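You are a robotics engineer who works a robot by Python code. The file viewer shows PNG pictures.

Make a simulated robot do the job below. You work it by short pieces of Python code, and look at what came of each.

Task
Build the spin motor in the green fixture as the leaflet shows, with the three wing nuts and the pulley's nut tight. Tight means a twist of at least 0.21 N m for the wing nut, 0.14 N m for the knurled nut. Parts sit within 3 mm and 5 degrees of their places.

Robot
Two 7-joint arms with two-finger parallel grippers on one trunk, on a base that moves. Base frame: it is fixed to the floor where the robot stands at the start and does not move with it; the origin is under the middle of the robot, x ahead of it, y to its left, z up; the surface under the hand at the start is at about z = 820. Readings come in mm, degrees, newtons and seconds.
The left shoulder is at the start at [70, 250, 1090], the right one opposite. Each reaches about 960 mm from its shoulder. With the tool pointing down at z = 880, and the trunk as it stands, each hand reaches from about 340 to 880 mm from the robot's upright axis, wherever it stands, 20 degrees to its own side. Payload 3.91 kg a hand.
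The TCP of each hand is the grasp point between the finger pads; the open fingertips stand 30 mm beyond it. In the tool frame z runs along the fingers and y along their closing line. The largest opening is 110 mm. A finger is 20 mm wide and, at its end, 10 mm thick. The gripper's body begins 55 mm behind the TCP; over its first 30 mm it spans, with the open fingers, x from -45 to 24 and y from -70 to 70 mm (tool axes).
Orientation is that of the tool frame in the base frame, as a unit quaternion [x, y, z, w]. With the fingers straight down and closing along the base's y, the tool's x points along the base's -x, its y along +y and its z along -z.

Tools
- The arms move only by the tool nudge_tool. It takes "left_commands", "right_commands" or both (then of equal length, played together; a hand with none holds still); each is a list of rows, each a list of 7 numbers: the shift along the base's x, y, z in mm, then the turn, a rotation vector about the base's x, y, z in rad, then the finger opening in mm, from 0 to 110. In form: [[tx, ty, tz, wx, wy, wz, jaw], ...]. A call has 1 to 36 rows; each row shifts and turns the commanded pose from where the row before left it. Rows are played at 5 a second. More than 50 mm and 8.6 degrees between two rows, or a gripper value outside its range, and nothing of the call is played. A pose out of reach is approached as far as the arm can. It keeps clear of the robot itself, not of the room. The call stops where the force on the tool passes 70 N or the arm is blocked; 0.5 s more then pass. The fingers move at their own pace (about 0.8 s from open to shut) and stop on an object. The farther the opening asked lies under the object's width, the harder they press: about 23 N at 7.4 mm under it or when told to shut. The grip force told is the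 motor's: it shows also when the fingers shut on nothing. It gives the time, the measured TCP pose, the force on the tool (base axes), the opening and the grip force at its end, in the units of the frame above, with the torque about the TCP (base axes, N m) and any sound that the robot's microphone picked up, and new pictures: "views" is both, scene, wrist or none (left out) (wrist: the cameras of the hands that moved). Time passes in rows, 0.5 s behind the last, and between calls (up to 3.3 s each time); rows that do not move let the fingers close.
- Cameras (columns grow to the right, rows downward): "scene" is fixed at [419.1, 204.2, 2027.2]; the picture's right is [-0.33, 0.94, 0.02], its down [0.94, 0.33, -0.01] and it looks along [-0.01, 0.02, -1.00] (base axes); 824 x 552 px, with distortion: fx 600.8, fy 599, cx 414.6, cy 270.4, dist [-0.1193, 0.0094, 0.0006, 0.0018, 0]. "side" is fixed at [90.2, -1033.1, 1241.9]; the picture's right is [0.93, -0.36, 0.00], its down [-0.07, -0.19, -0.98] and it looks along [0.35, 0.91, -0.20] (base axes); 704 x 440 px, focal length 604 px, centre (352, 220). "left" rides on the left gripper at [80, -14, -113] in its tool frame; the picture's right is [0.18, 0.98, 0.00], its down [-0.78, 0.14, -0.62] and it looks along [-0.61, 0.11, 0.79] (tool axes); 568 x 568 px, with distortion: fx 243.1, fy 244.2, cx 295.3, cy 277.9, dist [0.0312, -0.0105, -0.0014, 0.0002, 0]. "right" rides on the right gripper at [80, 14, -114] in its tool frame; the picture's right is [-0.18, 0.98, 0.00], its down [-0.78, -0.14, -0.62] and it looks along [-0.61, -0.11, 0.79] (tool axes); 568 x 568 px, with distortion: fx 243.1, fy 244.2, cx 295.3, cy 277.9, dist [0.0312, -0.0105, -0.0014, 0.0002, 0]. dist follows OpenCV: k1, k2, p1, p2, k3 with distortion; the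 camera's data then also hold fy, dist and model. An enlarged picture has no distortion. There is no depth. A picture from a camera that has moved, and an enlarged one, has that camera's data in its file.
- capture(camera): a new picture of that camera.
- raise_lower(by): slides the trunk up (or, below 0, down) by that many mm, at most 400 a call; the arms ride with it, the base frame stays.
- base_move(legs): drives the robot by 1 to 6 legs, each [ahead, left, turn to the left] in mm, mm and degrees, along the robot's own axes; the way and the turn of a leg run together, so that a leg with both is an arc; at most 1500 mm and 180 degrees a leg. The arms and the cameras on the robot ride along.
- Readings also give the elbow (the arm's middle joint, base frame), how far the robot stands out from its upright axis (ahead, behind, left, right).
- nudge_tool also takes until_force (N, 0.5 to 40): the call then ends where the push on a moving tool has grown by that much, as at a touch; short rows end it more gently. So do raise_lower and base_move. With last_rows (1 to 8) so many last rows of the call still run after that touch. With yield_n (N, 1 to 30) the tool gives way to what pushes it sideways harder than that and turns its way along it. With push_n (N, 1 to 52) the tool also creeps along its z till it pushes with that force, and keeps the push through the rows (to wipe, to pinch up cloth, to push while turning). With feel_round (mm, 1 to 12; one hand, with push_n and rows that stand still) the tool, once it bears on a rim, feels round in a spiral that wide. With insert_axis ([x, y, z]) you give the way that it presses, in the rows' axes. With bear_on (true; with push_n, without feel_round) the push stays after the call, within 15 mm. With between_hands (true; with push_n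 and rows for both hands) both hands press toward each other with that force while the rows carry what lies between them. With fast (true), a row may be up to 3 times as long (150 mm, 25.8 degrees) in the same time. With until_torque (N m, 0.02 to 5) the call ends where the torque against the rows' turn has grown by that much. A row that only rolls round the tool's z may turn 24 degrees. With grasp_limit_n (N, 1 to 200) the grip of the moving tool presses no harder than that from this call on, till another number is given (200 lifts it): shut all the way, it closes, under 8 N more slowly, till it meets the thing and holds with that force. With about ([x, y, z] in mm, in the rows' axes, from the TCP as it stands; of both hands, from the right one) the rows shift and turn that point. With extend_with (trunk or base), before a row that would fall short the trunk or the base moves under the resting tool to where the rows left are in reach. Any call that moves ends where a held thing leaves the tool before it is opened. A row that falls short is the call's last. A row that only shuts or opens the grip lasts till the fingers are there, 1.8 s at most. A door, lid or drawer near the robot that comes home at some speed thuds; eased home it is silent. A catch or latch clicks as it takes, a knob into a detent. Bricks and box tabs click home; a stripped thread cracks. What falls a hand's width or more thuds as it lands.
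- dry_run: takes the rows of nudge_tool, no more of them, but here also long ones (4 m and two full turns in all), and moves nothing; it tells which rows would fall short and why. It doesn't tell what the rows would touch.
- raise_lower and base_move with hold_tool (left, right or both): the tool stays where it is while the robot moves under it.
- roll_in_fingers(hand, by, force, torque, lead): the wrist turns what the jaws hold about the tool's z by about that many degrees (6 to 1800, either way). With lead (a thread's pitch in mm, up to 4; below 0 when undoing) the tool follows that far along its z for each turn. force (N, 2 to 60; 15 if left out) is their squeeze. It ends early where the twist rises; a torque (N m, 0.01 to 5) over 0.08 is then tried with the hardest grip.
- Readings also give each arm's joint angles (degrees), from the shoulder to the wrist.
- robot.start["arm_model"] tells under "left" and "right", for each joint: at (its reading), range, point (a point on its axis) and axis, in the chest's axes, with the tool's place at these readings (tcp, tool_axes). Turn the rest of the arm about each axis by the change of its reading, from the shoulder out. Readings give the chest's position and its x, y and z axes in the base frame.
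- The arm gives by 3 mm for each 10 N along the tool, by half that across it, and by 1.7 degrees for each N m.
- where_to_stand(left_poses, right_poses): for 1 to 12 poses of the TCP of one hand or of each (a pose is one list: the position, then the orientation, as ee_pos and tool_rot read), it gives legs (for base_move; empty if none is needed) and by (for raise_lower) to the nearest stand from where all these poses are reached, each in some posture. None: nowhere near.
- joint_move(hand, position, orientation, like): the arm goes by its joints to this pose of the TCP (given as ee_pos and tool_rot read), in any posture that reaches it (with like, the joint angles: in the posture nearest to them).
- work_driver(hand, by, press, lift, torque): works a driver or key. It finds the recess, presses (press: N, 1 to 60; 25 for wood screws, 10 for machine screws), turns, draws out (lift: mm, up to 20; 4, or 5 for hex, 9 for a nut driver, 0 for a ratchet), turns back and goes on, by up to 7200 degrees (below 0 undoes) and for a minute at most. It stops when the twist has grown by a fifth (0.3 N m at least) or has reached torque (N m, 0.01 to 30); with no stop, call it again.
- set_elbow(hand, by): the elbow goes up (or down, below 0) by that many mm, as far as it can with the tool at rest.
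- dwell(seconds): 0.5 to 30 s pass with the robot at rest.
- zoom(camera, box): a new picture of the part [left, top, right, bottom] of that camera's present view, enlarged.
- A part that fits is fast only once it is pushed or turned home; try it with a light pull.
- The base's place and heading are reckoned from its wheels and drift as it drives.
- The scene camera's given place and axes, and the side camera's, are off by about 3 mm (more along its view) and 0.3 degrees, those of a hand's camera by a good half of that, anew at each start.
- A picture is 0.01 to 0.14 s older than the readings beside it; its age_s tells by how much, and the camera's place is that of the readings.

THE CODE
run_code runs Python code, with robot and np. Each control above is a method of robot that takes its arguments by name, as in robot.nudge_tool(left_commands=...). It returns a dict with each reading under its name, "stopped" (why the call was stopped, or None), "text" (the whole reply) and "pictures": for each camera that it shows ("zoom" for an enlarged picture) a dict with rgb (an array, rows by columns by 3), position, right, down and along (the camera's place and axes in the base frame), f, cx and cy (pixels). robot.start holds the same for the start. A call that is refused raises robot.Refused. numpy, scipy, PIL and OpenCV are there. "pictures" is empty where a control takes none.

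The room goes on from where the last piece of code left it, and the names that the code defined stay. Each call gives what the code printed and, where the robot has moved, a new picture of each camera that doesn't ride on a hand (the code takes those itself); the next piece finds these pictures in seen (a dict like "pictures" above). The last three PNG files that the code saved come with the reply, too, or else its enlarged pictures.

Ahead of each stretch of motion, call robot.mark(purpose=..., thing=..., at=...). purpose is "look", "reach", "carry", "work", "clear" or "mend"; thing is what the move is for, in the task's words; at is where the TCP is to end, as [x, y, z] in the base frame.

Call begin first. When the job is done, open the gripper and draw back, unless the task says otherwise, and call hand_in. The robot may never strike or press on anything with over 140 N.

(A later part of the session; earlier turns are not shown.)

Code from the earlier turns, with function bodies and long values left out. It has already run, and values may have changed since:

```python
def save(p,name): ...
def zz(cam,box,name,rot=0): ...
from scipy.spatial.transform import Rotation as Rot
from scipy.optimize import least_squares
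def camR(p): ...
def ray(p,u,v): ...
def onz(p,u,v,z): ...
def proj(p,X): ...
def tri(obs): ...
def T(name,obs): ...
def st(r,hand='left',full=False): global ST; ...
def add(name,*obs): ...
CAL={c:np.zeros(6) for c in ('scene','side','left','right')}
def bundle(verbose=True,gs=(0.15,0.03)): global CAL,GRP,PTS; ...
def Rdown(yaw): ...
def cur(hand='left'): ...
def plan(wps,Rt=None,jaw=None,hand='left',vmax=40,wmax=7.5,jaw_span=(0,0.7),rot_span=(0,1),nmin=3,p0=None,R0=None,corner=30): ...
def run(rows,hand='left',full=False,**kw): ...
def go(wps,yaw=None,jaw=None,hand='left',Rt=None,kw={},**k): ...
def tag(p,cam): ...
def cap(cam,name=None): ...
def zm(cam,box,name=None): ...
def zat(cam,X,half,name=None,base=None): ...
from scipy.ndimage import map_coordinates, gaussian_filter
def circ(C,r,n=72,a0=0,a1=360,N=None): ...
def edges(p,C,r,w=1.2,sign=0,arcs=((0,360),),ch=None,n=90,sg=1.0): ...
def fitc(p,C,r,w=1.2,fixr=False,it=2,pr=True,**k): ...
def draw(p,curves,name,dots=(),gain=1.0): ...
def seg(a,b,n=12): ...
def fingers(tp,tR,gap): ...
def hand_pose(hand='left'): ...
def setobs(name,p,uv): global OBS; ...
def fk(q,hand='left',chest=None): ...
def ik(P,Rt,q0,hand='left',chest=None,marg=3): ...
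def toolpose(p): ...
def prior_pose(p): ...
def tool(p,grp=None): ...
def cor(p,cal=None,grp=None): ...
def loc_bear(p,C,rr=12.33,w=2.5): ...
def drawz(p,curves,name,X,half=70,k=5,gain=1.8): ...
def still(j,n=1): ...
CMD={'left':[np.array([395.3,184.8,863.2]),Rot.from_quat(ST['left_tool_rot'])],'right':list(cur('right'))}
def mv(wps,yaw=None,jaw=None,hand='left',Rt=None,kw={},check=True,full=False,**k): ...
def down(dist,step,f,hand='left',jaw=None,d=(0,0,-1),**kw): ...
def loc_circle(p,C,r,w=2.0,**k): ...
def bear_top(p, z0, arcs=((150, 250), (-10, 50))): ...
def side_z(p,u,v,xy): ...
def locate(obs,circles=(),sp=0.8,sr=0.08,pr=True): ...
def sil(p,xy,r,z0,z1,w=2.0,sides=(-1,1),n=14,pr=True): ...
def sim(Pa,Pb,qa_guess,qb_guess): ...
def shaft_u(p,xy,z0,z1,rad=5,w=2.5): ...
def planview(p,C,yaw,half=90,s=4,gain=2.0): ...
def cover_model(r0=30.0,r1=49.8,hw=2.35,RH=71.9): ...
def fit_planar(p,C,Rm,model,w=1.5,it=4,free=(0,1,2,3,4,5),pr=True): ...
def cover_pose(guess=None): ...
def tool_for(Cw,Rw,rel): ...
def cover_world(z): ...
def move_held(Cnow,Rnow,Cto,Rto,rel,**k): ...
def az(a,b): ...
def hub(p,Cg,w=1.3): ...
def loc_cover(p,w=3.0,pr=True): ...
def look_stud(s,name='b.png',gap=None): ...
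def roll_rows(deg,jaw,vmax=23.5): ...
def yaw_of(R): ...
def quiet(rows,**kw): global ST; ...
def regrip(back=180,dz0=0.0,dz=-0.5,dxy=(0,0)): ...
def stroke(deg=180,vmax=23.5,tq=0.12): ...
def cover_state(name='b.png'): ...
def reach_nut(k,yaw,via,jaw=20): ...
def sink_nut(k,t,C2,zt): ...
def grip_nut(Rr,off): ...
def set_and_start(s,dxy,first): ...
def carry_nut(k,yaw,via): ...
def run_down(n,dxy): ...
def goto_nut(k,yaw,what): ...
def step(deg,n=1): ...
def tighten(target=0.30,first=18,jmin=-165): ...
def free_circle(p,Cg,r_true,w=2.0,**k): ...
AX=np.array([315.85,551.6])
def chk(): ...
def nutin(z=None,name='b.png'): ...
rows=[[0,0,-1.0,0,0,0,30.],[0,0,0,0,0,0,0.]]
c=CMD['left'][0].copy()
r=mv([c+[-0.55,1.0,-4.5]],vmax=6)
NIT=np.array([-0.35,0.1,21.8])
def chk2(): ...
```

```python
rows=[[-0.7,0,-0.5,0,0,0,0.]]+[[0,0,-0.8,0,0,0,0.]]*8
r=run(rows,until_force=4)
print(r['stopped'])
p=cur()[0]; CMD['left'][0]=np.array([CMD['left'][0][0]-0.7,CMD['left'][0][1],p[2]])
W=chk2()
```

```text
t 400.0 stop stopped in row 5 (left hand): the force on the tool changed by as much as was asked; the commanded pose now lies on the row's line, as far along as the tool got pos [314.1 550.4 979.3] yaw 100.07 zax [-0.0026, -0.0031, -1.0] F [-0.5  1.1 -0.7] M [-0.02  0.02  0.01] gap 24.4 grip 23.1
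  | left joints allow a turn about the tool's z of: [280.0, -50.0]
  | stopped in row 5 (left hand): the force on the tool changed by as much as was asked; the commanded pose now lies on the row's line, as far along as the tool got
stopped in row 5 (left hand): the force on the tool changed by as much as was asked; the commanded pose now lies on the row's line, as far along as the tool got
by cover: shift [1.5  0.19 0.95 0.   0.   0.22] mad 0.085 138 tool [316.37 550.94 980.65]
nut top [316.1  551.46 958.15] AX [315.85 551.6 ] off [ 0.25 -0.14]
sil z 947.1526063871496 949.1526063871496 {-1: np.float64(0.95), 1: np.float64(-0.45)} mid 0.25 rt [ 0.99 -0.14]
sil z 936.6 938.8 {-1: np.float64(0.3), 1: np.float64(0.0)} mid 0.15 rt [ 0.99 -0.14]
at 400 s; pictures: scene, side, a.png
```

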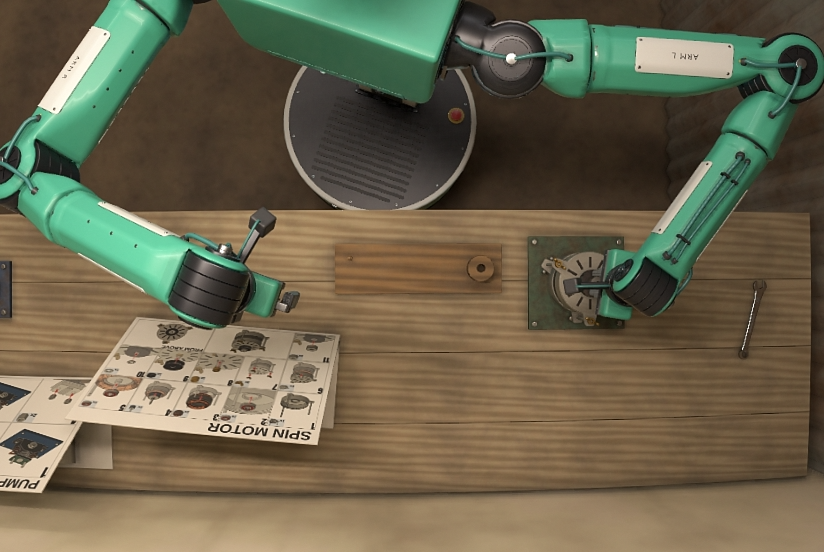

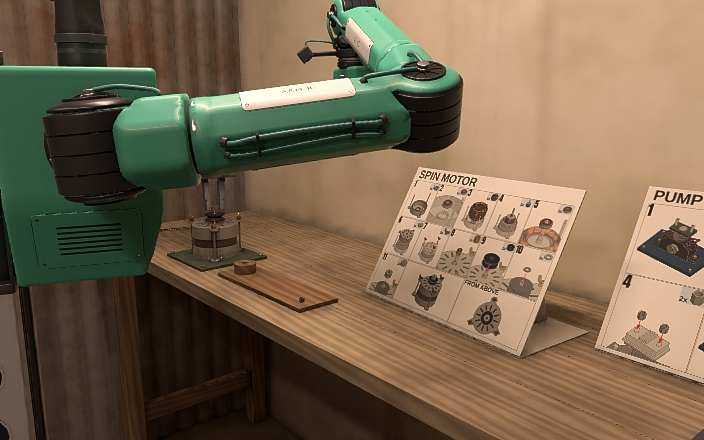

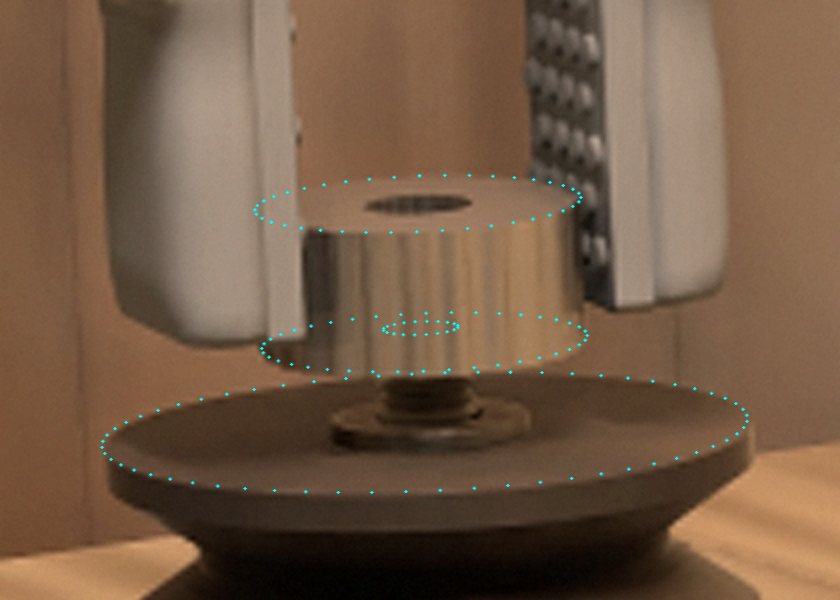

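```python
robot.mark(purpose='work',thing='knurled nut',at=[315.9,551.6,974.5])
def side_nut(name='a.png',pr=True):
    ps=zat('side',[316,551.6,950],12)
    q=cor(ps); g=gaussian_filter(ps['rgb'].astype(float),(0.8,0.8,0))
    o=q['position']; nn=AX-o[:2]; nn/=np.linalg.norm(nn); rt=np.array([nn[1],-nn[0]])
    # height of the near rim of the bore-free top edge and bottom edge
    zs=np.linspace(938,962,241); D=0
    for a in np.radians(np.linspace(-25,25,21)):
        xy=AX+12.8*(-nn*np.cos(a)+rt*np.sin(a)); uv=proj(q,np.c_[np.tile(xy,(len(zs),1)),zs])
        v=np.stack([map_coordinates(g[...,k],[uv[:,1],uv[:,0]],order=3,prefilter=False) for k in range(3)],1)
        D=D+np.linalg.norm(np.gradient(v,axis=0),axis=1)
    pk=[(round(zs[i],2),int(D[i])) for i in range(1,len(zs)-1) if D[i]>D[i-1] and D[i]>=D[i+1] and D[i]>0.25*D.max()]
    if pr: print('edges',pk)
    im=np.clip(ps['rgb'].astype(float)*1.8,0,255).astype(np.uint8)
    if name: save(im,name)
    return im
im0=side_nut(None)
w0=zm('scene',[560,255,620,295])
r=run(roll_rows(190,0,vmax=16),push_n=4)
CMD['left'][1]=Rot.from_euler('z',-190,degrees=True)*CMD['left'][1]
print(r['left_joint angles'],r['left_elbow'])
im1=side_nut(None)
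save(np.vstack([im0[60:400],im1[60:400]]),'a.png')
pw=zm('left',[150,40,450,340],'c.png'); t,R=loc_cover(pw); print(t+R.apply(NIT+[-0.3,0,0.7]))
```

```text
edges [(np.float64(939.7), 82), (np.float64(941.1), 58), (np.float64(941.7), 77), (np.float64(946.1), 204), (np.float64(958.0), 60), (np.float64(959.7), 148), (np.float64(961.0), 121)]
t 403.0 stop None pos [315.  550.  978.9] yaw -90.00 zax [-0.0028, 0.0057, -1.0] F [-0.2  1.2  2.4] M [0.11 0.05 0.04] gap 24.4 grip 23.2
  | left joints allow a turn about the tool's z of: [90.0, -240.0]
[64.0, 111.1, -72.6, 126.1, 92.9, -79.2, -73.7] [-41.3, 628.9, 1240.1]
edges [(np.float64(939.6), 87), (np.float64(945.3), 241), (np.float64(958.9), 174), (np.float64(960.1), 114)]
by cover: shift [0.99 1.4  0.23 0.   0.   0.4 ] mad 0.061 135 tool [316.07 551.47 979.94]
[316.09 550.97 957.44]
at 403 s; pictures: scene, side, a.png, c.png
```

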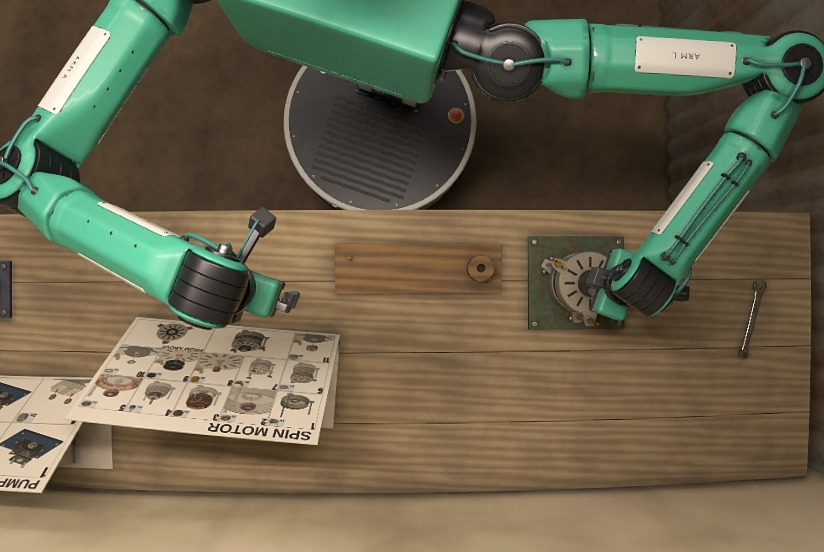

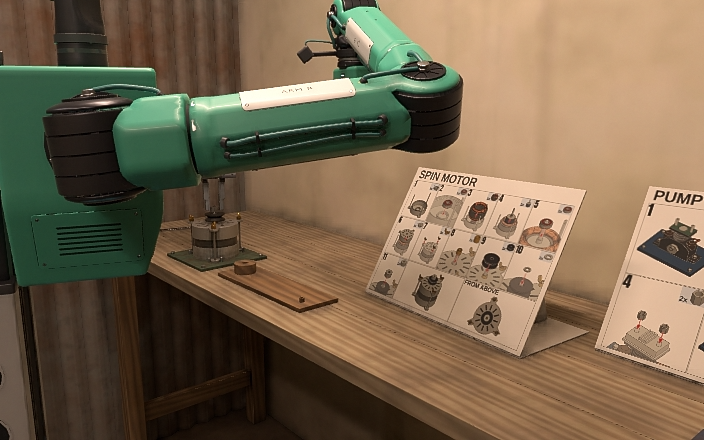

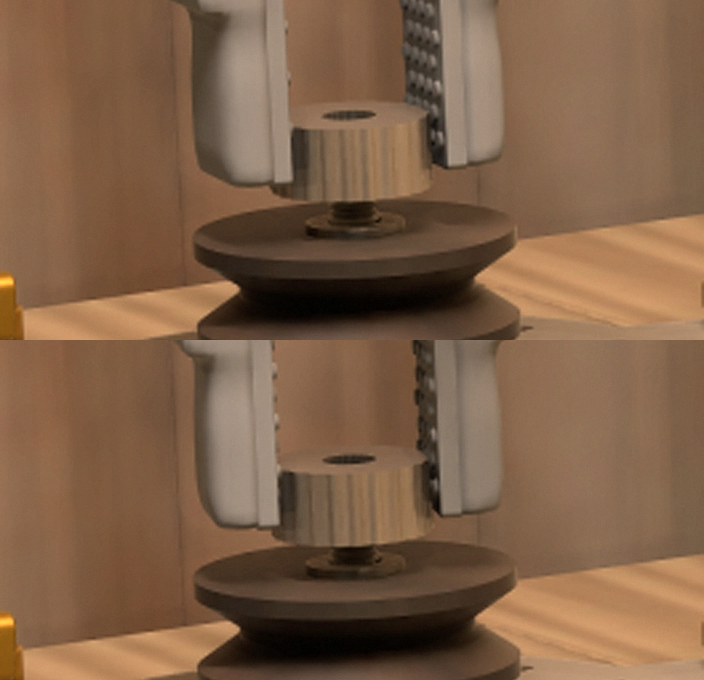

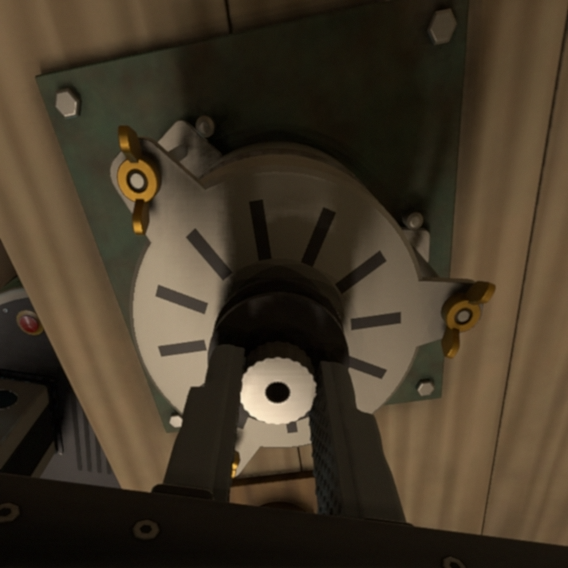

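```python
def regrip2(back=180,dz=-0.6,dxy=(0,0)):
    rows=still(36,1)+roll_rows(-back,36); rows[-1][6]=32.
    rows+=[[float(dxy[0]),float(dxy[1]),float(dz),0,0,0,28.],[0,0,0,0,0,0,0.]]
    r=quiet(rows); CMD['left']=[CMD['left'][0]+[dxy[0],dxy[1],dz],Rot.from_euler('z',back,degrees=True)*CMD['left'][1]]
    print('regrip z',r['left_ee_pos'],'F',r['left_ft_force'],'gap',r['left_finger_gap'])
    return r
ims=[]
for i in range(2):
    regrip2(180,dz=-0.3 if i==0 else -0.7)
    r,tn=stroke(180)
    ims.append(side_nut(None)[100:400])
    if r['stopped']: break
save(np.vstack(ims),'a.png')
```

```text
regrip z [313.2, 550.9, 978.0] F [0.8, -0.2, 0.7] gap 24.4
t 409.3 turned 180 z [315.6, 550.3, 977.4] F [0.4, 0.6, -0.1] M [0.03, -0.01, 0.01] gap 24.4 j7 -73.9 None
edges [(np.float64(939.5), 97), (np.float64(941.3), 74), (np.float64(942.1), 73), (np.float64(944.6), 206), (np.float64(958.3), 144), (np.float64(959.6), 123)]
regrip z [314.0, 551.3, 977.4] F [-0.3, -0.5, 2.9] gap 24.4
t 415.3 turned 180 z [316.0, 551.5, 977.1] F [-0.6, 0.6, 2.2] M [0.08, -0.08, 0.04] gap 24.4 j7 -73.9 None
edges [(np.float64(939.6), 112), (np.float64(941.3), 79), (np.float64(942.2), 62), (np.float64(944.0), 226), (np.float64(957.7), 173), (np.float64(958.9), 105)]
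at 415 s; pictures: scene, side, a.png
```

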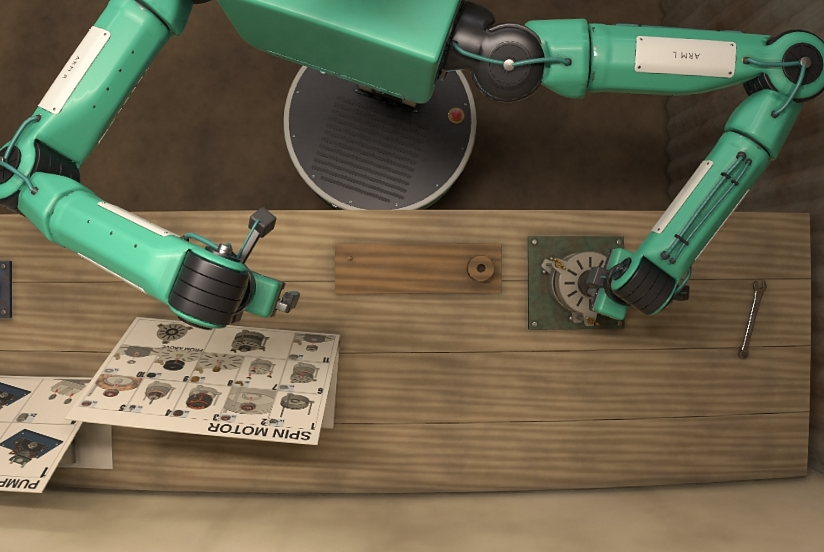

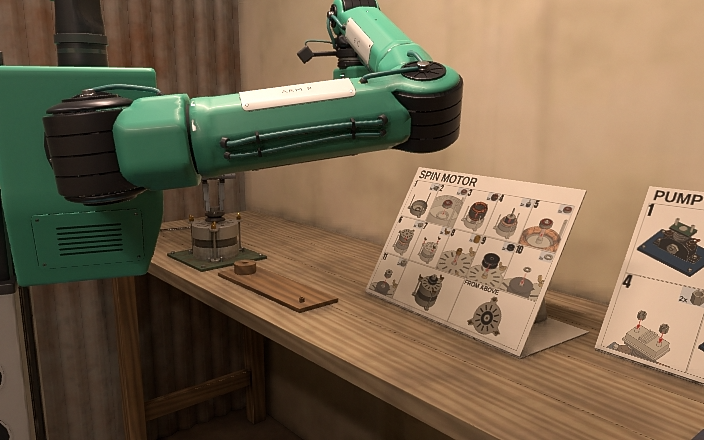

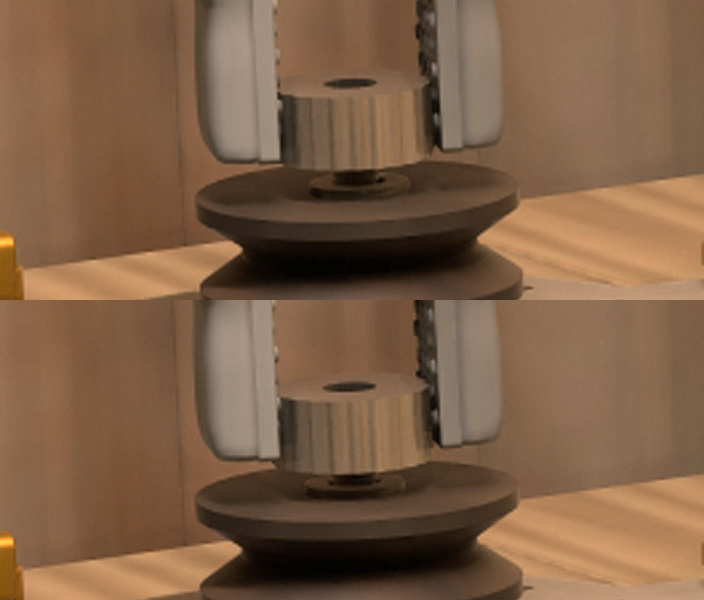

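```python
ims=[]
for i in range(4):
    regrip2(180,dz=-0.6)
    r,tn=stroke(180)
    ims.append(side_nut(None)[130:370])
    if r['stopped'] or r['left_moment'][2]>0.1: break
save(np.vstack(ims),'a.png')
```

```text
regrip z [315.1, 550.2, 975.1] F [0.0, -0.9, -0.5] gap 24.4
t 421.2 turned 180 z [314.1, 551.9, 975.2] F [1.1, -1.0, 0.0] M [-0.02, -0.04, 0.02] gap 24.4 j7 -74.0 None
edges [(np.float64(939.8), 115), (np.float64(941.5), 76), (np.float64(942.3), 66), (np.float64(943.7), 194), (np.float64(957.3), 150), (np.float64(958.5), 105)]
regrip z [314.4, 551.4, 975.7] F [-0.8, 0.2, -0.1] gap 24.4
t 427.4 turned 180 z [313.7, 550.6, 973.8] F [-0.7, -0.3, -2.6] M [0.06, 0.08, -0.02] gap 24.4 j7 -73.7 None
edges [(np.float64(939.3), 98), (np.float64(941.4), 81), (np.float64(943.1), 280), (np.float64(956.7), 162), (np.float64(958.0), 119)]
regrip z [314.7, 551.5, 976.0] F [-0.5, -0.7, 2.7] gap 24.4
t 433.7 turned 180 z [314.7, 551.3, 976.0] F [-0.8, 1.6, 3.3] M [0.11, 0.01, 0.0] gap 24.4 j7 -73.9 None
edges [(np.float64(939.2), 94), (np.float64(941.3), 76), (np.float64(942.3), 203), (np.float64(955.9), 148), (np.float64(957.3), 98)]
regrip z [313.8, 551.3, 975.4] F [1.7, 0.3, 1.9] gap 24.4
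t 439.6 turned 180 z [314.9, 550.9, 973.8] F [1.0, 1.9, -0.5] M [0.09, -0.1, 0.01] gap 24.4 j7 -73.6 None
edges [(np.float64(939.1), 112), (np.float64(941.7), 232), (np.float64(955.4), 162), (np.float64(956.6), 115)]
at 440 s; pictures: scene, side, a.png
```

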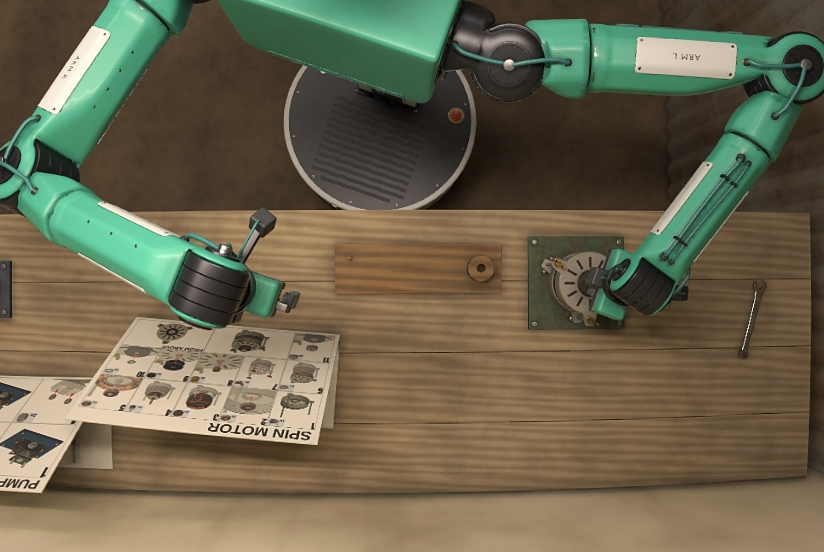

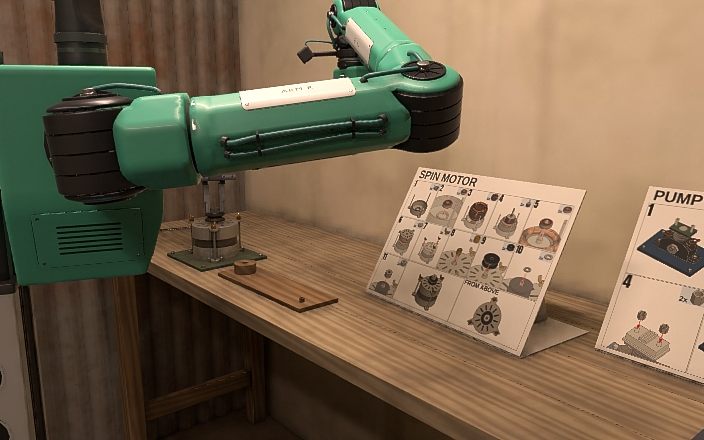

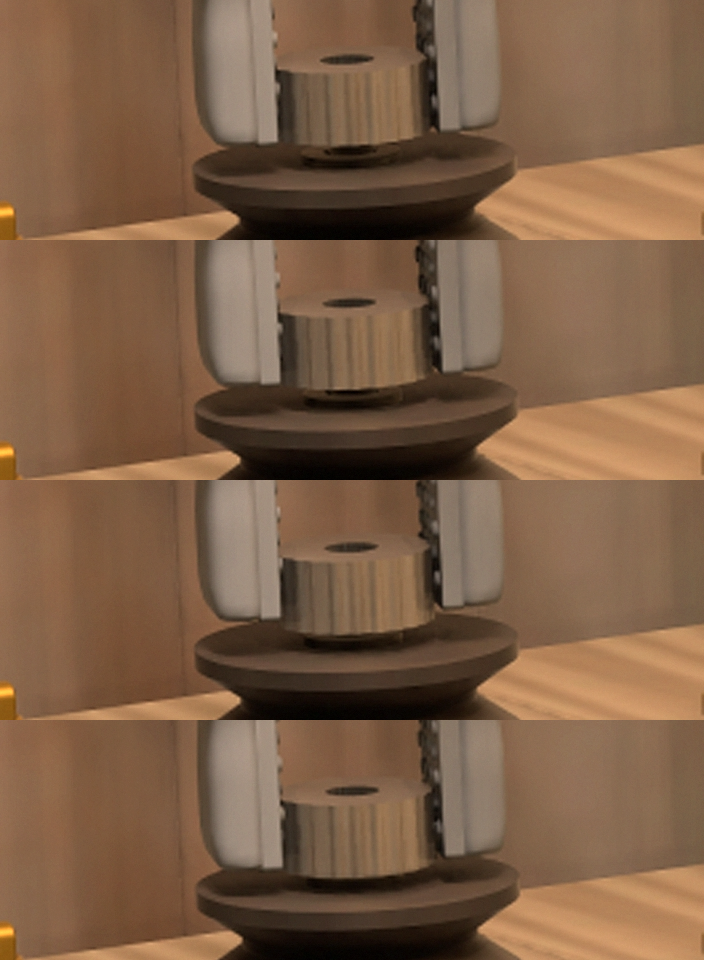

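```python
ims=[]
for i in range(2):
    regrip2(180,dz=-0.6)
    r,tn=stroke(180,vmax=16 if i==0 else 10,tq=0.10)
    ims.append(side_nut(None)[130:370])
    if r['stopped'] or r['left_moment'][2]>0.1: break
save(np.vstack(ims),'a.png')
```

```text
regrip z [314.6, 550.8, 974.1] F [0.2, 1.5, 2.0] gap 24.4
t 446.3 turned 180 z [315.2, 550.3, 973.7] F [0.0, 0.5, -0.2] M [0.0, -0.11, 0.01] gap 24.4 j7 -74.0 None
edges [(np.float64(939.1), 116), (np.float64(941.3), 246), (np.float64(955.0), 174), (np.float64(956.2), 133)]
regrip z [315.3, 550.1, 974.1] F [0.5, -0.9, 2.8] gap 24.4
t 455.5 turned 180 z [314.9, 550.0, 974.0] F [-0.2, -0.5, 3.0] M [0.0, -0.04, 0.05] gap 24.4 j7 -73.9 None
edges [(np.float64(939.1), 127), (np.float64(941.3), 234), (np.float64(954.9), 148), (np.float64(956.1), 115)]
at 455 s; pictures: scene, side, a.png
```

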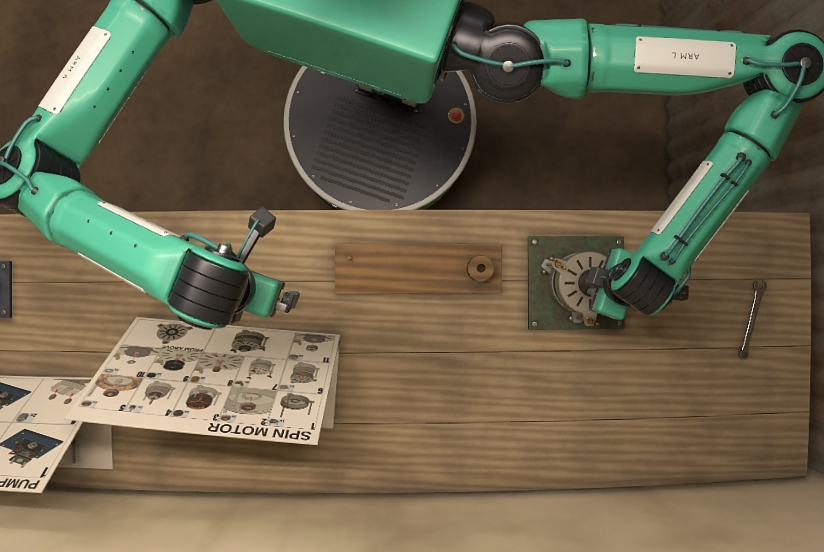

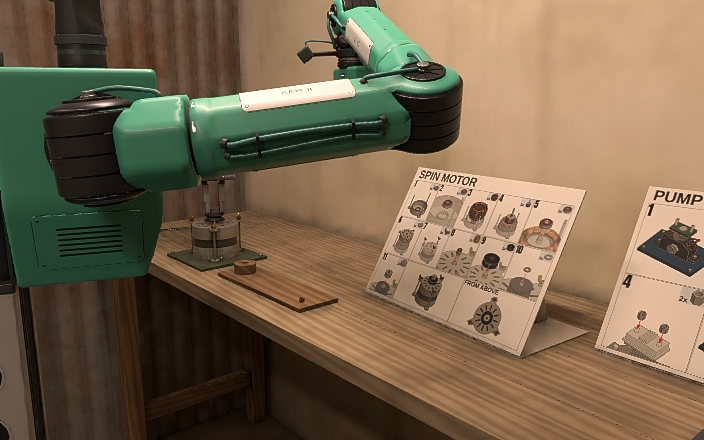

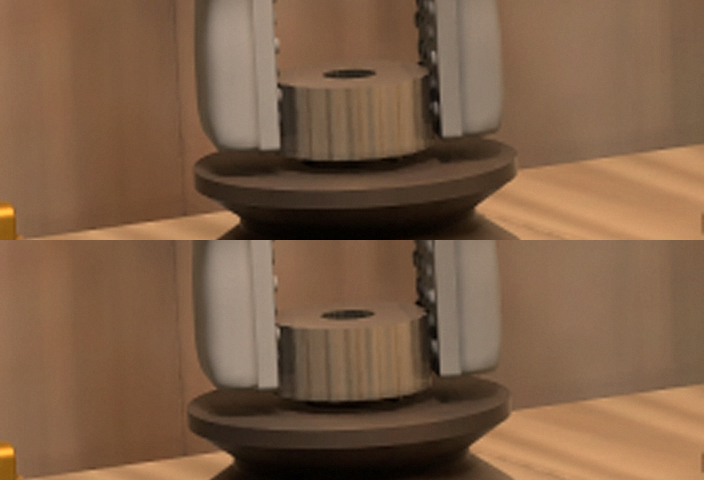

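```python
am=robot.start['arm_model']
import json
print(json.dumps(am['right'])[:2500])
def Rside(az,pitch,camdown=True):
    a=np.radians(az);p=np.radians(pitch)
    z=np.array([-np.cos(a)*np.cos(p),-np.sin(a)*np.cos(p),-np.sin(p)])
    up=np.array([0,0,1.])-z*z[2]; up/=np.linalg.norm(up)
    x=-up if camdown else up
    return Rot.from_matrix(np.c_[x,np.cross(z,x),z])
PC=np.array([*AX,932.])
p0,R0=cur('right')
for az in (250,265,280,295,319):
    for pitch in (22,):
        Rg=Rside(az,pitch); P=PC-Rg.apply([0,0,20]); Pp=PC-Rg.apply([0,0,90])
        rows=[[*(Pp-p0),*(Rg*R0.inv()).as_rotvec(),64.],[*(P-Pp),0,0,0,64.]]
        try: d=robot.dry_run(right_commands=rows)['text']
        except Exception as e: d=str(e)
        w=robot.where_to_stand(right_poses=[[*P,*Rg.as_quat()]],left_poses=[[*AX,974,*Rdown(0).as_quat()]])
        print(az,pitch,P.round(),d,'\n   ',w['text'])
```

```text
{"at": [96.0, 13.32, -66.45, 96.91, -80.51, 113.84, -93.19], "range": [[-66.0, 170.0], [-23.0, 147.0], [-147.0, 147.0], [2.0, 144.0], [-164.0, 164.0], [-115.0, 115.0], [-172.0, 172.0]], "point": [[68.3, -175.4, -1.0], [68.3, -251.0, -1.1], [184.4, -278.6, 11.3], [458.7, -325.3, 48.5], [484.2, -219.7, 99.6], [496.8, 10.0, 201.5], [496.9, 10.1, 146.5]], "axis": [[0.0, -1.0, -0.0009], [0.106, 0.0009, -0.9944], [0.9676, -0.2305, 0.103], [-0.1887, -0.3896, 0.9014], [0.0501, 0.9129, 0.405], [-0.9984, 0.0557, -0.0021], [0.0021, 0.0008, -1.0]], "slides": [false, false, false, false, false, false, false], "tcp": [497.2, 10.2, 11.5], "tool_axes": [[-1.0, 0.0, -0.0021], [0.0, 1.0, 0.0008], [0.0021, 0.0008, -1.0]]}
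250 22 [310. 534. 939.] right hand would fall short: row 1, 2 (row 1: the arm would meet the robot's body; short by 85.0 mm and 15.0 degrees; no clear posture reaches the last pose from here; it does with the base 0.0 mm ahead and 200.0 to the left; with extend_with the robot looks for a place from which the rows are in reach) 
    legs: [[0.0, 150.0, 0.0]]
by: 0.0
265 22 [314. 533. 939.] right hand would fall short: row 1, 2 (row 1: the arm would meet the robot's body; short by 24.0 mm and 5.0 degrees; no clear posture reaches the last pose from here; it does with the base 0.0 mm ahead and 100.0 to the left; with extend_with the robot looks for a place from which the rows are in reach) 
    legs: [[0.0, 150.0, 0.0]]
by: 0.0
280 22 [319. 533. 939.] right hand would fall short: row 1, 2 (row 1: joint 2, 7 at its end (1 is at the shoulder); short by 6.0 mm and 1.0 degrees; no clear posture reaches the last pose from here; it does with the base 0.0 mm ahead and 100.0 to the left; with extend_with the robot looks for a place from which the rows are in reach) 
    legs: [[0.0, 75.0, 0.0]]
by: -100.0
295 22 [324. 535. 939.] right hand would fall short: row 1, 2 (row 1: joint 7 at its end (1 is at the shoulder); short by 97.0 mm and 23.0 degrees; no clear posture reaches the last pose from here; it does with the base 0.0 mm ahead and 100.0 to the left; with extend_with the robot looks for a place from which the rows are in reach) 
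    legs: [[0.0, 150.0, 0.0]]
by: 0.0
319 22 [330. 539. 939.] right hand would fall short: row 1, 2 (row 1: joint 7 at its end (1 is at the shoulder); short by 205.0 mm and 55.0 degrees; no clear posture reaches the last pose from here; it does with the base 0.0 mm ahead and 200.0 to the left; with extend_with the robot looks for a place from which the rows are in reach) 
    legs: [[75.0, 150.0, 0.0]]
by: -200.0
at 455 s; pictures: scene, side
```

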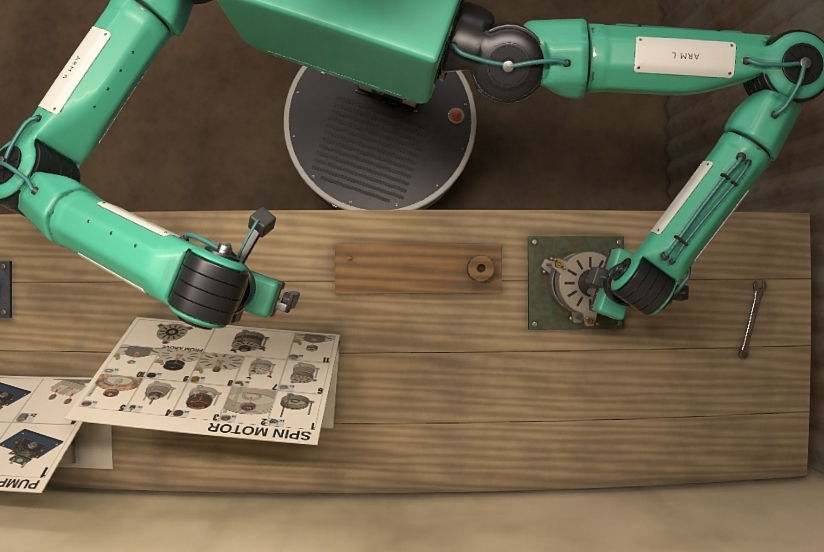

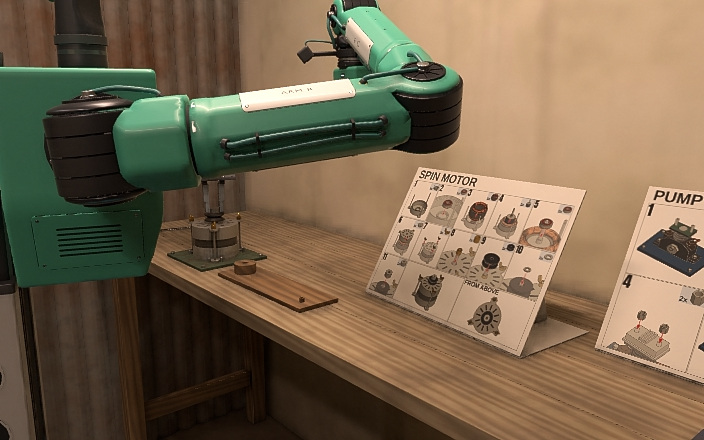

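```python
def fk(hand,q,base=(0,0,0),cz=1179.5):
    m=am[hand]; Rm=np.eye(3); tm=np.zeros(3); pts=[]
    for i in range(7):
        p=np.array(m['point'][i]); a=np.array(m['axis'][i]); a=a/np.linalg.norm(a)
        pts.append(Rm@p+tm)
        Ri=Rot.from_rotvec(a*np.radians(q[i]-m['at'][i])).as_matrix()
        tm=Rm@(p-Ri@p)+tm; Rm=Rm@Ri
    pts.append(Rm@np.array(m['tcp'])+tm); Rt=Rm@np.array(m['tool_axes']).T
    Rb=Rot.from_euler('z',base[2],degrees=True).as_matrix(); o=np.array([base[0]+2,base[1]+1,cz])
    return np.array(pts)@Rb.T+o, Rot.from_matrix(Rb@Rt)
for h in('left','right'):
    P,Rr=fk(h,ST[h+'_joint angles']); print(P.round(0)[[1,3,5,7]],ST[h+'_ee_pos'],ST[h+'_elbow'],np.degrees((Rr*cur(h)[1].inv()).magnitude()))
def ik(hand,P,Rg,q0,base=(0,0,0),cz=1179.5,w=0.05):
    rg=np.array(am[hand]['range']); q0=np.clip(q0,rg[:,0]+1,rg[:,1]-1)
    def res(q):
        pts,Rt=fk(hand,q,base,cz); mid=rg.mean(1); hw=(rg[:,1]-rg[:,0])/2
        return np.r_[pts[-1]-P,200*(Rt*Rg.inv()).as_rotvec(),w*0.1*(q-q0),w*20*((q-mid)/hw)**6]
    s=least_squares(res,q0,bounds=(rg[:,0],rg[:,1])); return s.x,np.linalg.norm(s.fun[:6])
qr=np.array(ST['right_joint angles']); ql=np.array(ST['left_joint angles'])
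for base in [(0,0,20),(0,0,30),(0,0,40),(-33,94,20),(-50,141,20)]:
    q,e=ik('left',np.array([*AX,974]),Rdown(10),ql+[0,0,0,0,0,0,100],base); P,_=fk('left',q,base)
    print('BASE',base,'left',q.round(0),'e %.1f'%e,'elbow',P[3].round(0))
    for az in (265,280,295,319):
        Rg=Rside(az,22); q,e=ik('right',PC-Rg.apply([0,0,20]),Rg,qr,base); P,_=fk('right',q,base)
        print('   az',az,q.round(0),'e %.1f'%e,'elbow',P[3].round(0),'wrist',P[5].round(0))
```

```text
[[  70.  250. 1179.]
 [ -41.  629. 1244.]
 [ 313.  550. 1167.]
 [ 313.  551.  977.]] [314.9, 550.0, 974.0] [-42.1, 630.6, 1239.8] 0.12175917339010335
[[  70. -250. 1178.]
 [ 461. -323. 1228.]
 [ 499.   12. 1381.]
 [ 499.   12. 1191.]] [501.0, 12.1, 1188.9] [462.2, -323.1, 1223.7] 0.17710417057938882
BASE (0, 0, 20) left [ 83.  76. -85. 116.  88. -90.  30.] e 0.0 elbow [ -39.  658. 1168.]
   az 265 [  56.  -14.  -83.   81. -164.   40. -139.] e 0.1 elbow [410.   7. 965.] wrist [ 299.  358. 1011.]
   az 280 [  73.  -12.  -97.   77. -140.   18. -142.] e 0.0 elbow [ 464.   11. 1062.] wrist [ 350.  360. 1011.]
   az 295 [  92.  -18. -121.   69. -138.  -12. -123.] e 0.0 elbow [ 454.   51. 1181.] wrist [ 398.  375. 1011.]
   az 319 [  89.  -23. -123.   50. -164.  -45. -106.] e 10.4 elbow [ 433.   73. 1159.] wrist [ 460.  411. 1009.]
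BASE (0, 0, 30) left [ 90.  60. -92. 108.  89. -88.  29.] e 0.0 elbow [ -41.  651. 1178.]
   az 265 [  52.   -5.  -75.   89. -164.   45. -142.] e 8.7 elbow [435.  21. 938.] wrist [ 307.  360. 1016.]
   az 280 [  67.   -0.  -89.   86. -148.   27. -142.] e 0.0 elbow [ 495.   19. 1021.] wrist [ 350.  360. 1011.]
   az 295 [  89.   -4. -115.   79. -131.   -3. -137.] e 0.0 elbow [ 508.   56. 1163.] wrist [ 398.  375. 1011.]
   az 319 [  95.  -14. -131.   60. -148.  -42. -114.] e 0.0 elbow [ 464.  106. 1200.] wrist [ 463.  424. 1011.]
BASE (0, 0, 40) left [ 91.  44. -94. 100.  91. -87.  26.] e 0.0 elbow [ -45.  632. 1186.]
   az 265 [  53.    6.  -72.   97. -164.   50. -137.] e 16.8 elbow [480.  40. 943.] wrist [ 314.  362. 1023.]
   az 280 [  60.   11.  -80.   95. -153.   34. -143.] e 0.0 elbow [516.  30. 982.] wrist [ 350.  360. 1011.]
   az 295 [  82.   12. -105.   89. -135.    7. -142.] e 0.0 elbow [ 555.   57. 1119.] wrist [ 398.  375. 1011.]
   az 319 [  98.   -0. -131.   73. -143.  -35. -121.] e 0.0 elbow [ 509.  122. 1220.] wrist [ 463.  424. 1011.]
BASE (-33, 94, 20) left [ 89.  65. -91. 120.  89. -88.  45.] e 0.0 elbow [   2.  749. 1175.]
   az 265 [  53.   -0.  -80.   98. -163.   43. -142.] e 0.0 elbow [413.  12. 940.] wrist [ 299.  358. 1011.]
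   az 280 [  71.    3.  -95.   94. -143.   21. -144.] e 0.0 elbow [ 474.   12. 1045.] wrist [ 350.  360. 1011.]
   az 295 [  92.   -4. -119.   86. -132.   -9. -136.] e 0.0 elbow [ 479.   58. 1185.] wrist [ 398.  375. 1011.]
   az 319 [  97.  -14. -131.   67. -149.  -45. -118.] e 0.0 elbow [ 442.  116. 1216.] wrist [ 463.  424. 1011.]
BASE (-50, 141, 20) left [ 90.  58. -93. 121.  89. -88.  53.] e 0.0 elbow [  30.  787. 1179.]
   az 265 [  51.    7.  -78.  105. -161.   44. -145.] e 0.0 elbow [404.  12. 929.] wrist [ 299.  358. 1011.]
   az 280 [  71.   10.  -95.  100. -143.   21. -145.] e 0.0 elbow [ 471.   11. 1046.] wrist [ 350.  360. 1011.]
   az 295 [  92.    4. -119.   93. -133.   -9. -138.] e 0.0 elbow [ 481.   60. 1187.] wrist [ 398.  375. 1011.]
   az 319 [ 100.   -8. -133.   75. -148.  -45. -123.] e 0.0 elbow [ 446.  128. 1233.] wrist [ 463.  424. 1011.]
at 455 s; pictures: none, as the robot has not moved
```

```python
robot.mark(purpose='clear',thing='knurled nut',at=[315.9,551.6,992])
rows=still(38,1)+roll_rows(-140,38)
n=len(rows)-1
for k in range(1,len(rows)): rows[k][2]=19.0/n
r=run(rows); CMD['left']=[CMD['left'][0]+[0,0,19.],Rot.from_euler('z',140,degrees=True)*CMD['left'][1]]
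print(CMD['left'][0],yaw_of(CMD['left'][1]))
pw=zm('left',[150,40,450,340],'b.png'); t,R=loc_cover(pw)
if r['stopped'] is None and t[2]>988:
    robot.mark(purpose='reach',thing='pulley',at=[321,533,938])
    r=robot.base_move(legs=[[0,0,30]],hold_tool='left'); ST=r
    print(r['text'])
    pw=zm('left',[150,40,450,340],'c.png')
```

```text
Traceback (most recent call last):
  File "code128", line 5, in <module>
    r=run(rows); CMD['left']=[CMD['left'][0]+[0,0,19.],Rot.from_euler('z',140,degrees=True)*CMD['left'][1]]
  File "code14", line 30, in run
    r=robot.nudge_tool(**{hand+'_commands':rows},**kw); JAW[hand]=rows[-1][6]; st(r,hand,full)
Refused: row 2 steps farther than a row can; nothing moved
at 455 s; pictures: scene, side
```

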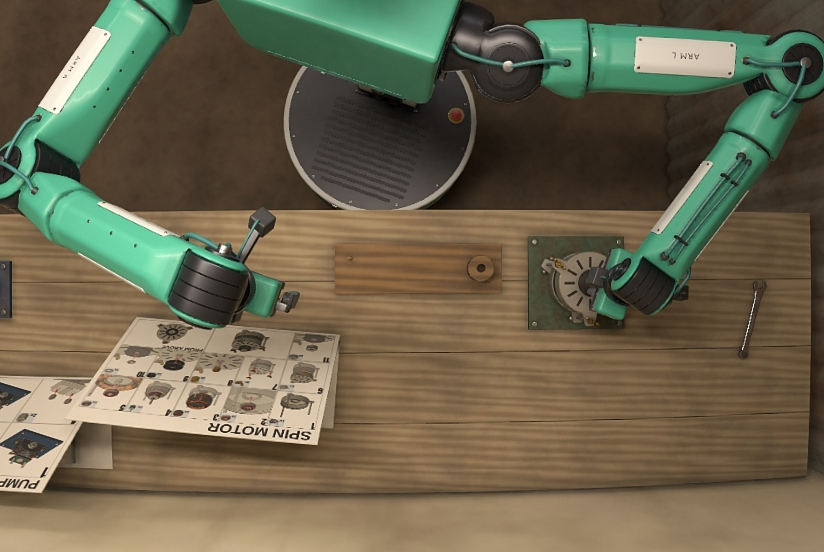

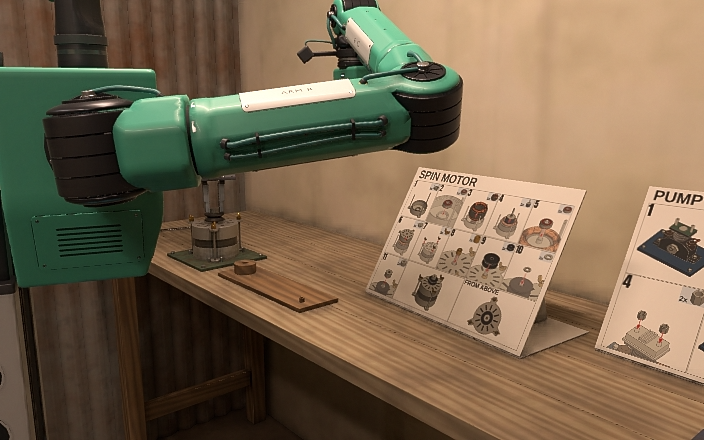

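```python
robot.mark(purpose='clear',thing='knurled nut',at=[315.9,551.6,992])
a8=float(np.radians(8))
rows=still(38,1)+[[0,0,8.,0,0,a8,38.],[0,0,11.,0,0,a8,38.]]+roll_rows(-124,38)
r=run(rows); CMD['left']=[CMD['left'][0]+[0,0,19.],Rot.from_euler('z',140,degrees=True)*CMD['left'][1]]
print(CMD['left'][0],yaw_of(CMD['left'][1]))
pw=zm('left',[150,40,450,340],'b.png'); t,R=loc_cover(pw)
if r['stopped'] is None and t[2]>988:
    robot.mark(purpose='reach',thing='pulley',at=[321,533,938])
    r=robot.base_move(legs=[[0,0,30]],hold_tool='left'); ST=r
    print(r['text'])
    pw=zm('left',[150,40,450,340],'c.png')
```

```text
t 458.2 stop None pos [314.8 550.1 992. ] yaw 50.46 zax [-0.0045, 0.0001, -1.0] F [ 0.3  0.4 -0.1] M [ 0.    0.03 -0.02] gap 38.5 grip 0.1
  | left joints allow a turn about the tool's z of: [230.0, -100.0]
[313.4 552.4 993.7] 49.99999999999997
by cover: shift [-0.43  0.29 -0.24  0.    0.    0.19] mad 0.089 134 tool [315.91 550.58 992.11]
time_s: 463.0
left_ee_pos: [307.0, 554.7, 991.6]
left_tool_rot: [-0.43, 0.903, -0.002, -0.003]
left_ft_force: [0.2, 0.5, 0.5]
left_moment: [0.0, -0.01, -0.03]
left_finger_gap: 38.5
left_grip_force: 0.1
left_joint angles: [69.8, 57.2, -63.2, 108.8, 82.9, -102.4, 68.6]
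left_elbow: [-44.2, 643.5, 1108.5]
right_ee_pos: [424.3, 265.9, 1187.6]
right_tool_rot: [-0.264, 0.964, -0.001, -0.001]
right_ft_force: [0.0, -1.0, -0.4]
right_moment: [0.02, -0.01, 0.01]
right_finger_gap: 110.0
right_grip_force: 0.1
right_joint angles: [96.0, 13.3, -66.5, 96.9, -80.5, 113.9, -93.1]
right_elbow: [561.4, -42.8, 1225.6]
trunk travel left (down, up): [-612.0, 328.0]
robot x, y, heading: [-1.1, -1.6, 30.5]
stands out: [604.0, 290.0, 660.0, 396.0]
chest position: [2.1, 2.4, 1178.3]
chest axes: [[0.8603, 0.5098, -0.0019], [-0.5098, 0.8603, -0.0006], [0.0013, 0.0015, 1.0]]
at 463 s; pictures: scene, side, b.png, c.png
```

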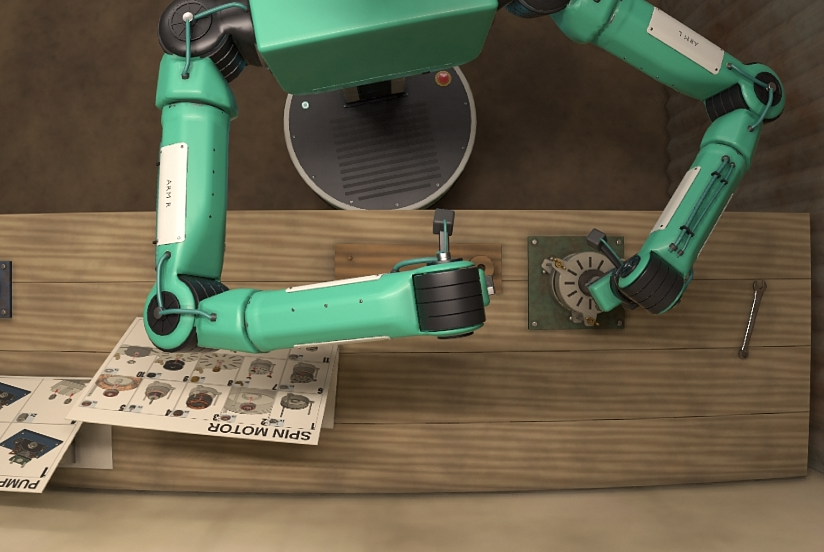

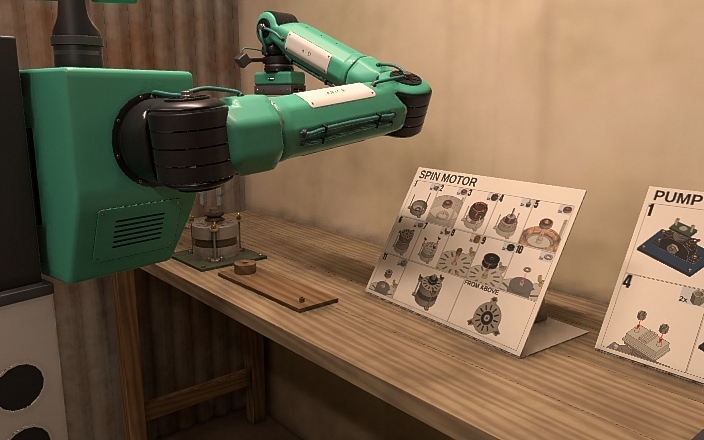

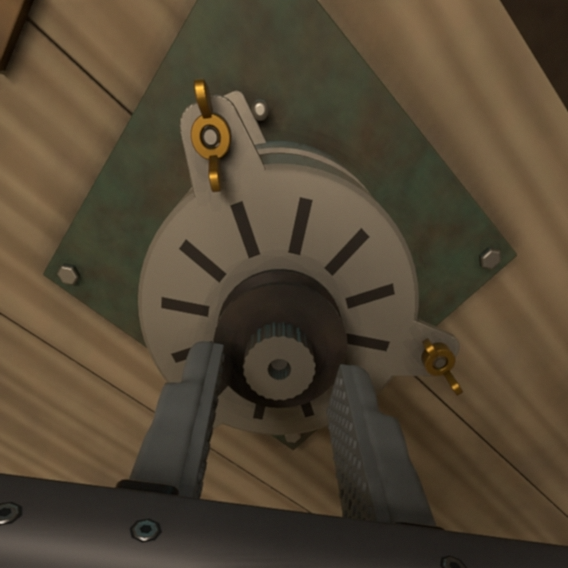

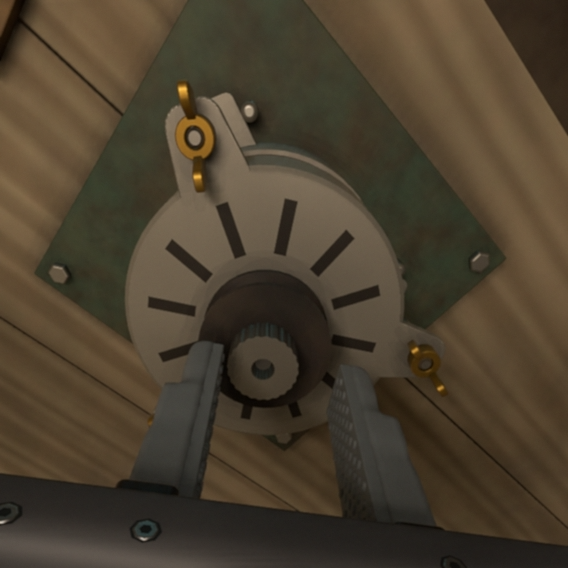

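```python
for _ in range(2): t,R=loc_cover(pw,w=5.0)
print('left true',t,yaw_of(R),'reading',cur()[0],yaw_of(cur()[1]))
print(CAL)
CMD['right']=[cur('right')[0],Rdown(yaw_of(cur('right')[1]))]
PC=np.array([*AX,930.5])
for az in (282,288,295):
    Rg=Rside(az,22); Pg=PC-Rg.apply([0,0,21]); Pp=PC-Rg.apply([0,0,21+65]); Pq=PC-Rg.apply([0,0,21+150])+[0,0,25]
    rows=plan([Pq,Pp],Rg,66,'right',p0=CMD['right'][0],R0=CMD['right'][1],rot_span=(0,0.8))
    d=robot.dry_run(right_commands=rows+[[*(Pg-Pp),0,0,0,66.]])
    print(az,len(rows),Pq.round(),Pp.round(),Pg.round(),d['text'])
```

```text
by cover: shift [ 2.37 -0.59  0.82  0.    0.    0.11] mad 0.062 144 tool [310.56 553.41 992.99]
by cover: shift [ 2.37 -0.59  0.82  0.    0.    0.11] mad 0.066 144 tool [310.56 553.4  992.99]
left true [310.56 553.4  992.99] 51.10790018176649 reading [307.  554.7 991.6] 50.92647921919861
{'scene': array([-0.31,  0.84, -1.94,  0.05,  0.43,  0.28]), 'side': array([ 1.1 , -0.84,  4.59,  0.07, -0.05,  0.08]), 'left': array([ 0.04, -0.14,  0.02,  0.01,  0.03,  0.03]), 'right': array([-0.22,  1.32,  0.2 , -0.12, -0.06,  0.08])}
282 19 [ 349.  397. 1020.] [332. 474. 963.] [320. 533. 938.] every row is in reach
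288 20 [ 365.  401. 1020.] [340. 476. 963.] [322. 533. 938.] every row is in reach
295 21 [ 383.  408. 1020.] [350. 479. 963.] [324. 534. 938.] every row is in reach
at 463 s; pictures: scene, side
```

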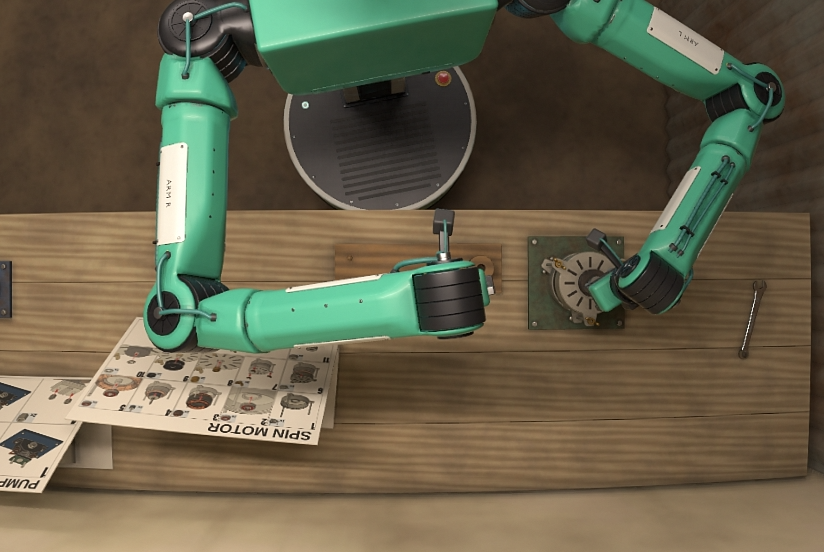

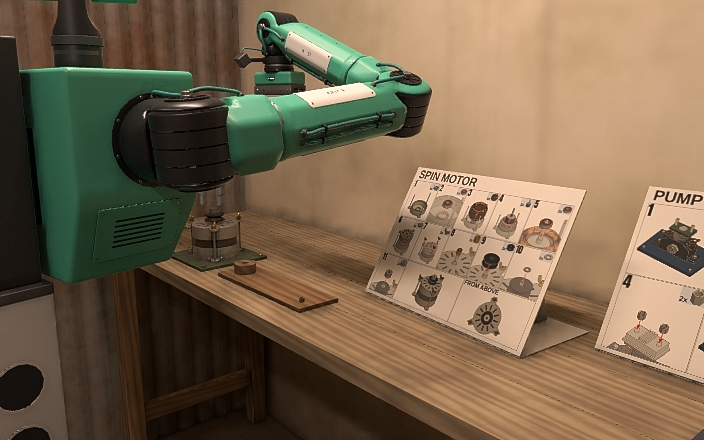

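```python
OFF=np.array([2.4,-0.6,0.])   # true minus reading, since the base's turn
RG=Rside(288,22); PG=PC-RG.apply([0,0,21]); Pp=PC-RG.apply([0,0,21+65])-OFF; Pq=PC-RG.apply([0,0,21+150])+[0,0,25]
robot.mark(purpose='reach',thing='pulley',at=[float(x) for x in PG.round()])
r=mv([Pq,Pp],Rt=RG,jaw=66,hand='right',rot_span=(0,0.8),wmax=6.5,vmax=32)
print(r['right_elbow'],r['right_ft_force'],r['left_ee_pos'],r['chest position'])
pr=cap('right'); save(pr,'b.png')
psc=zat('scene',[325,510,940],60,'a.png')
```

```text
t 468.6 stop None pos [337.1 474.1 962.9] yaw 107.71 zax [-0.2875, 0.8803, -0.3773] F [ 0.  -1.2  0.8] M [ 0.01  0.02 -0.04] gap 66.0 grip 0.1
  | right joints allow a turn about the tool's z of: [200.0, -60.0]
  joints [73.4, 10.5, -92.4, 96.1, -131.7, 20.5, -153.1] cmd [338.09 476.36 962.72]
[541.9, -32.3, 1062.8] [0.0, -1.2, 0.8] [307.0, 554.8, 991.7] [2.1, 2.4, 1178.8]
at 469 s; pictures: scene, side, b.png, a.png
```

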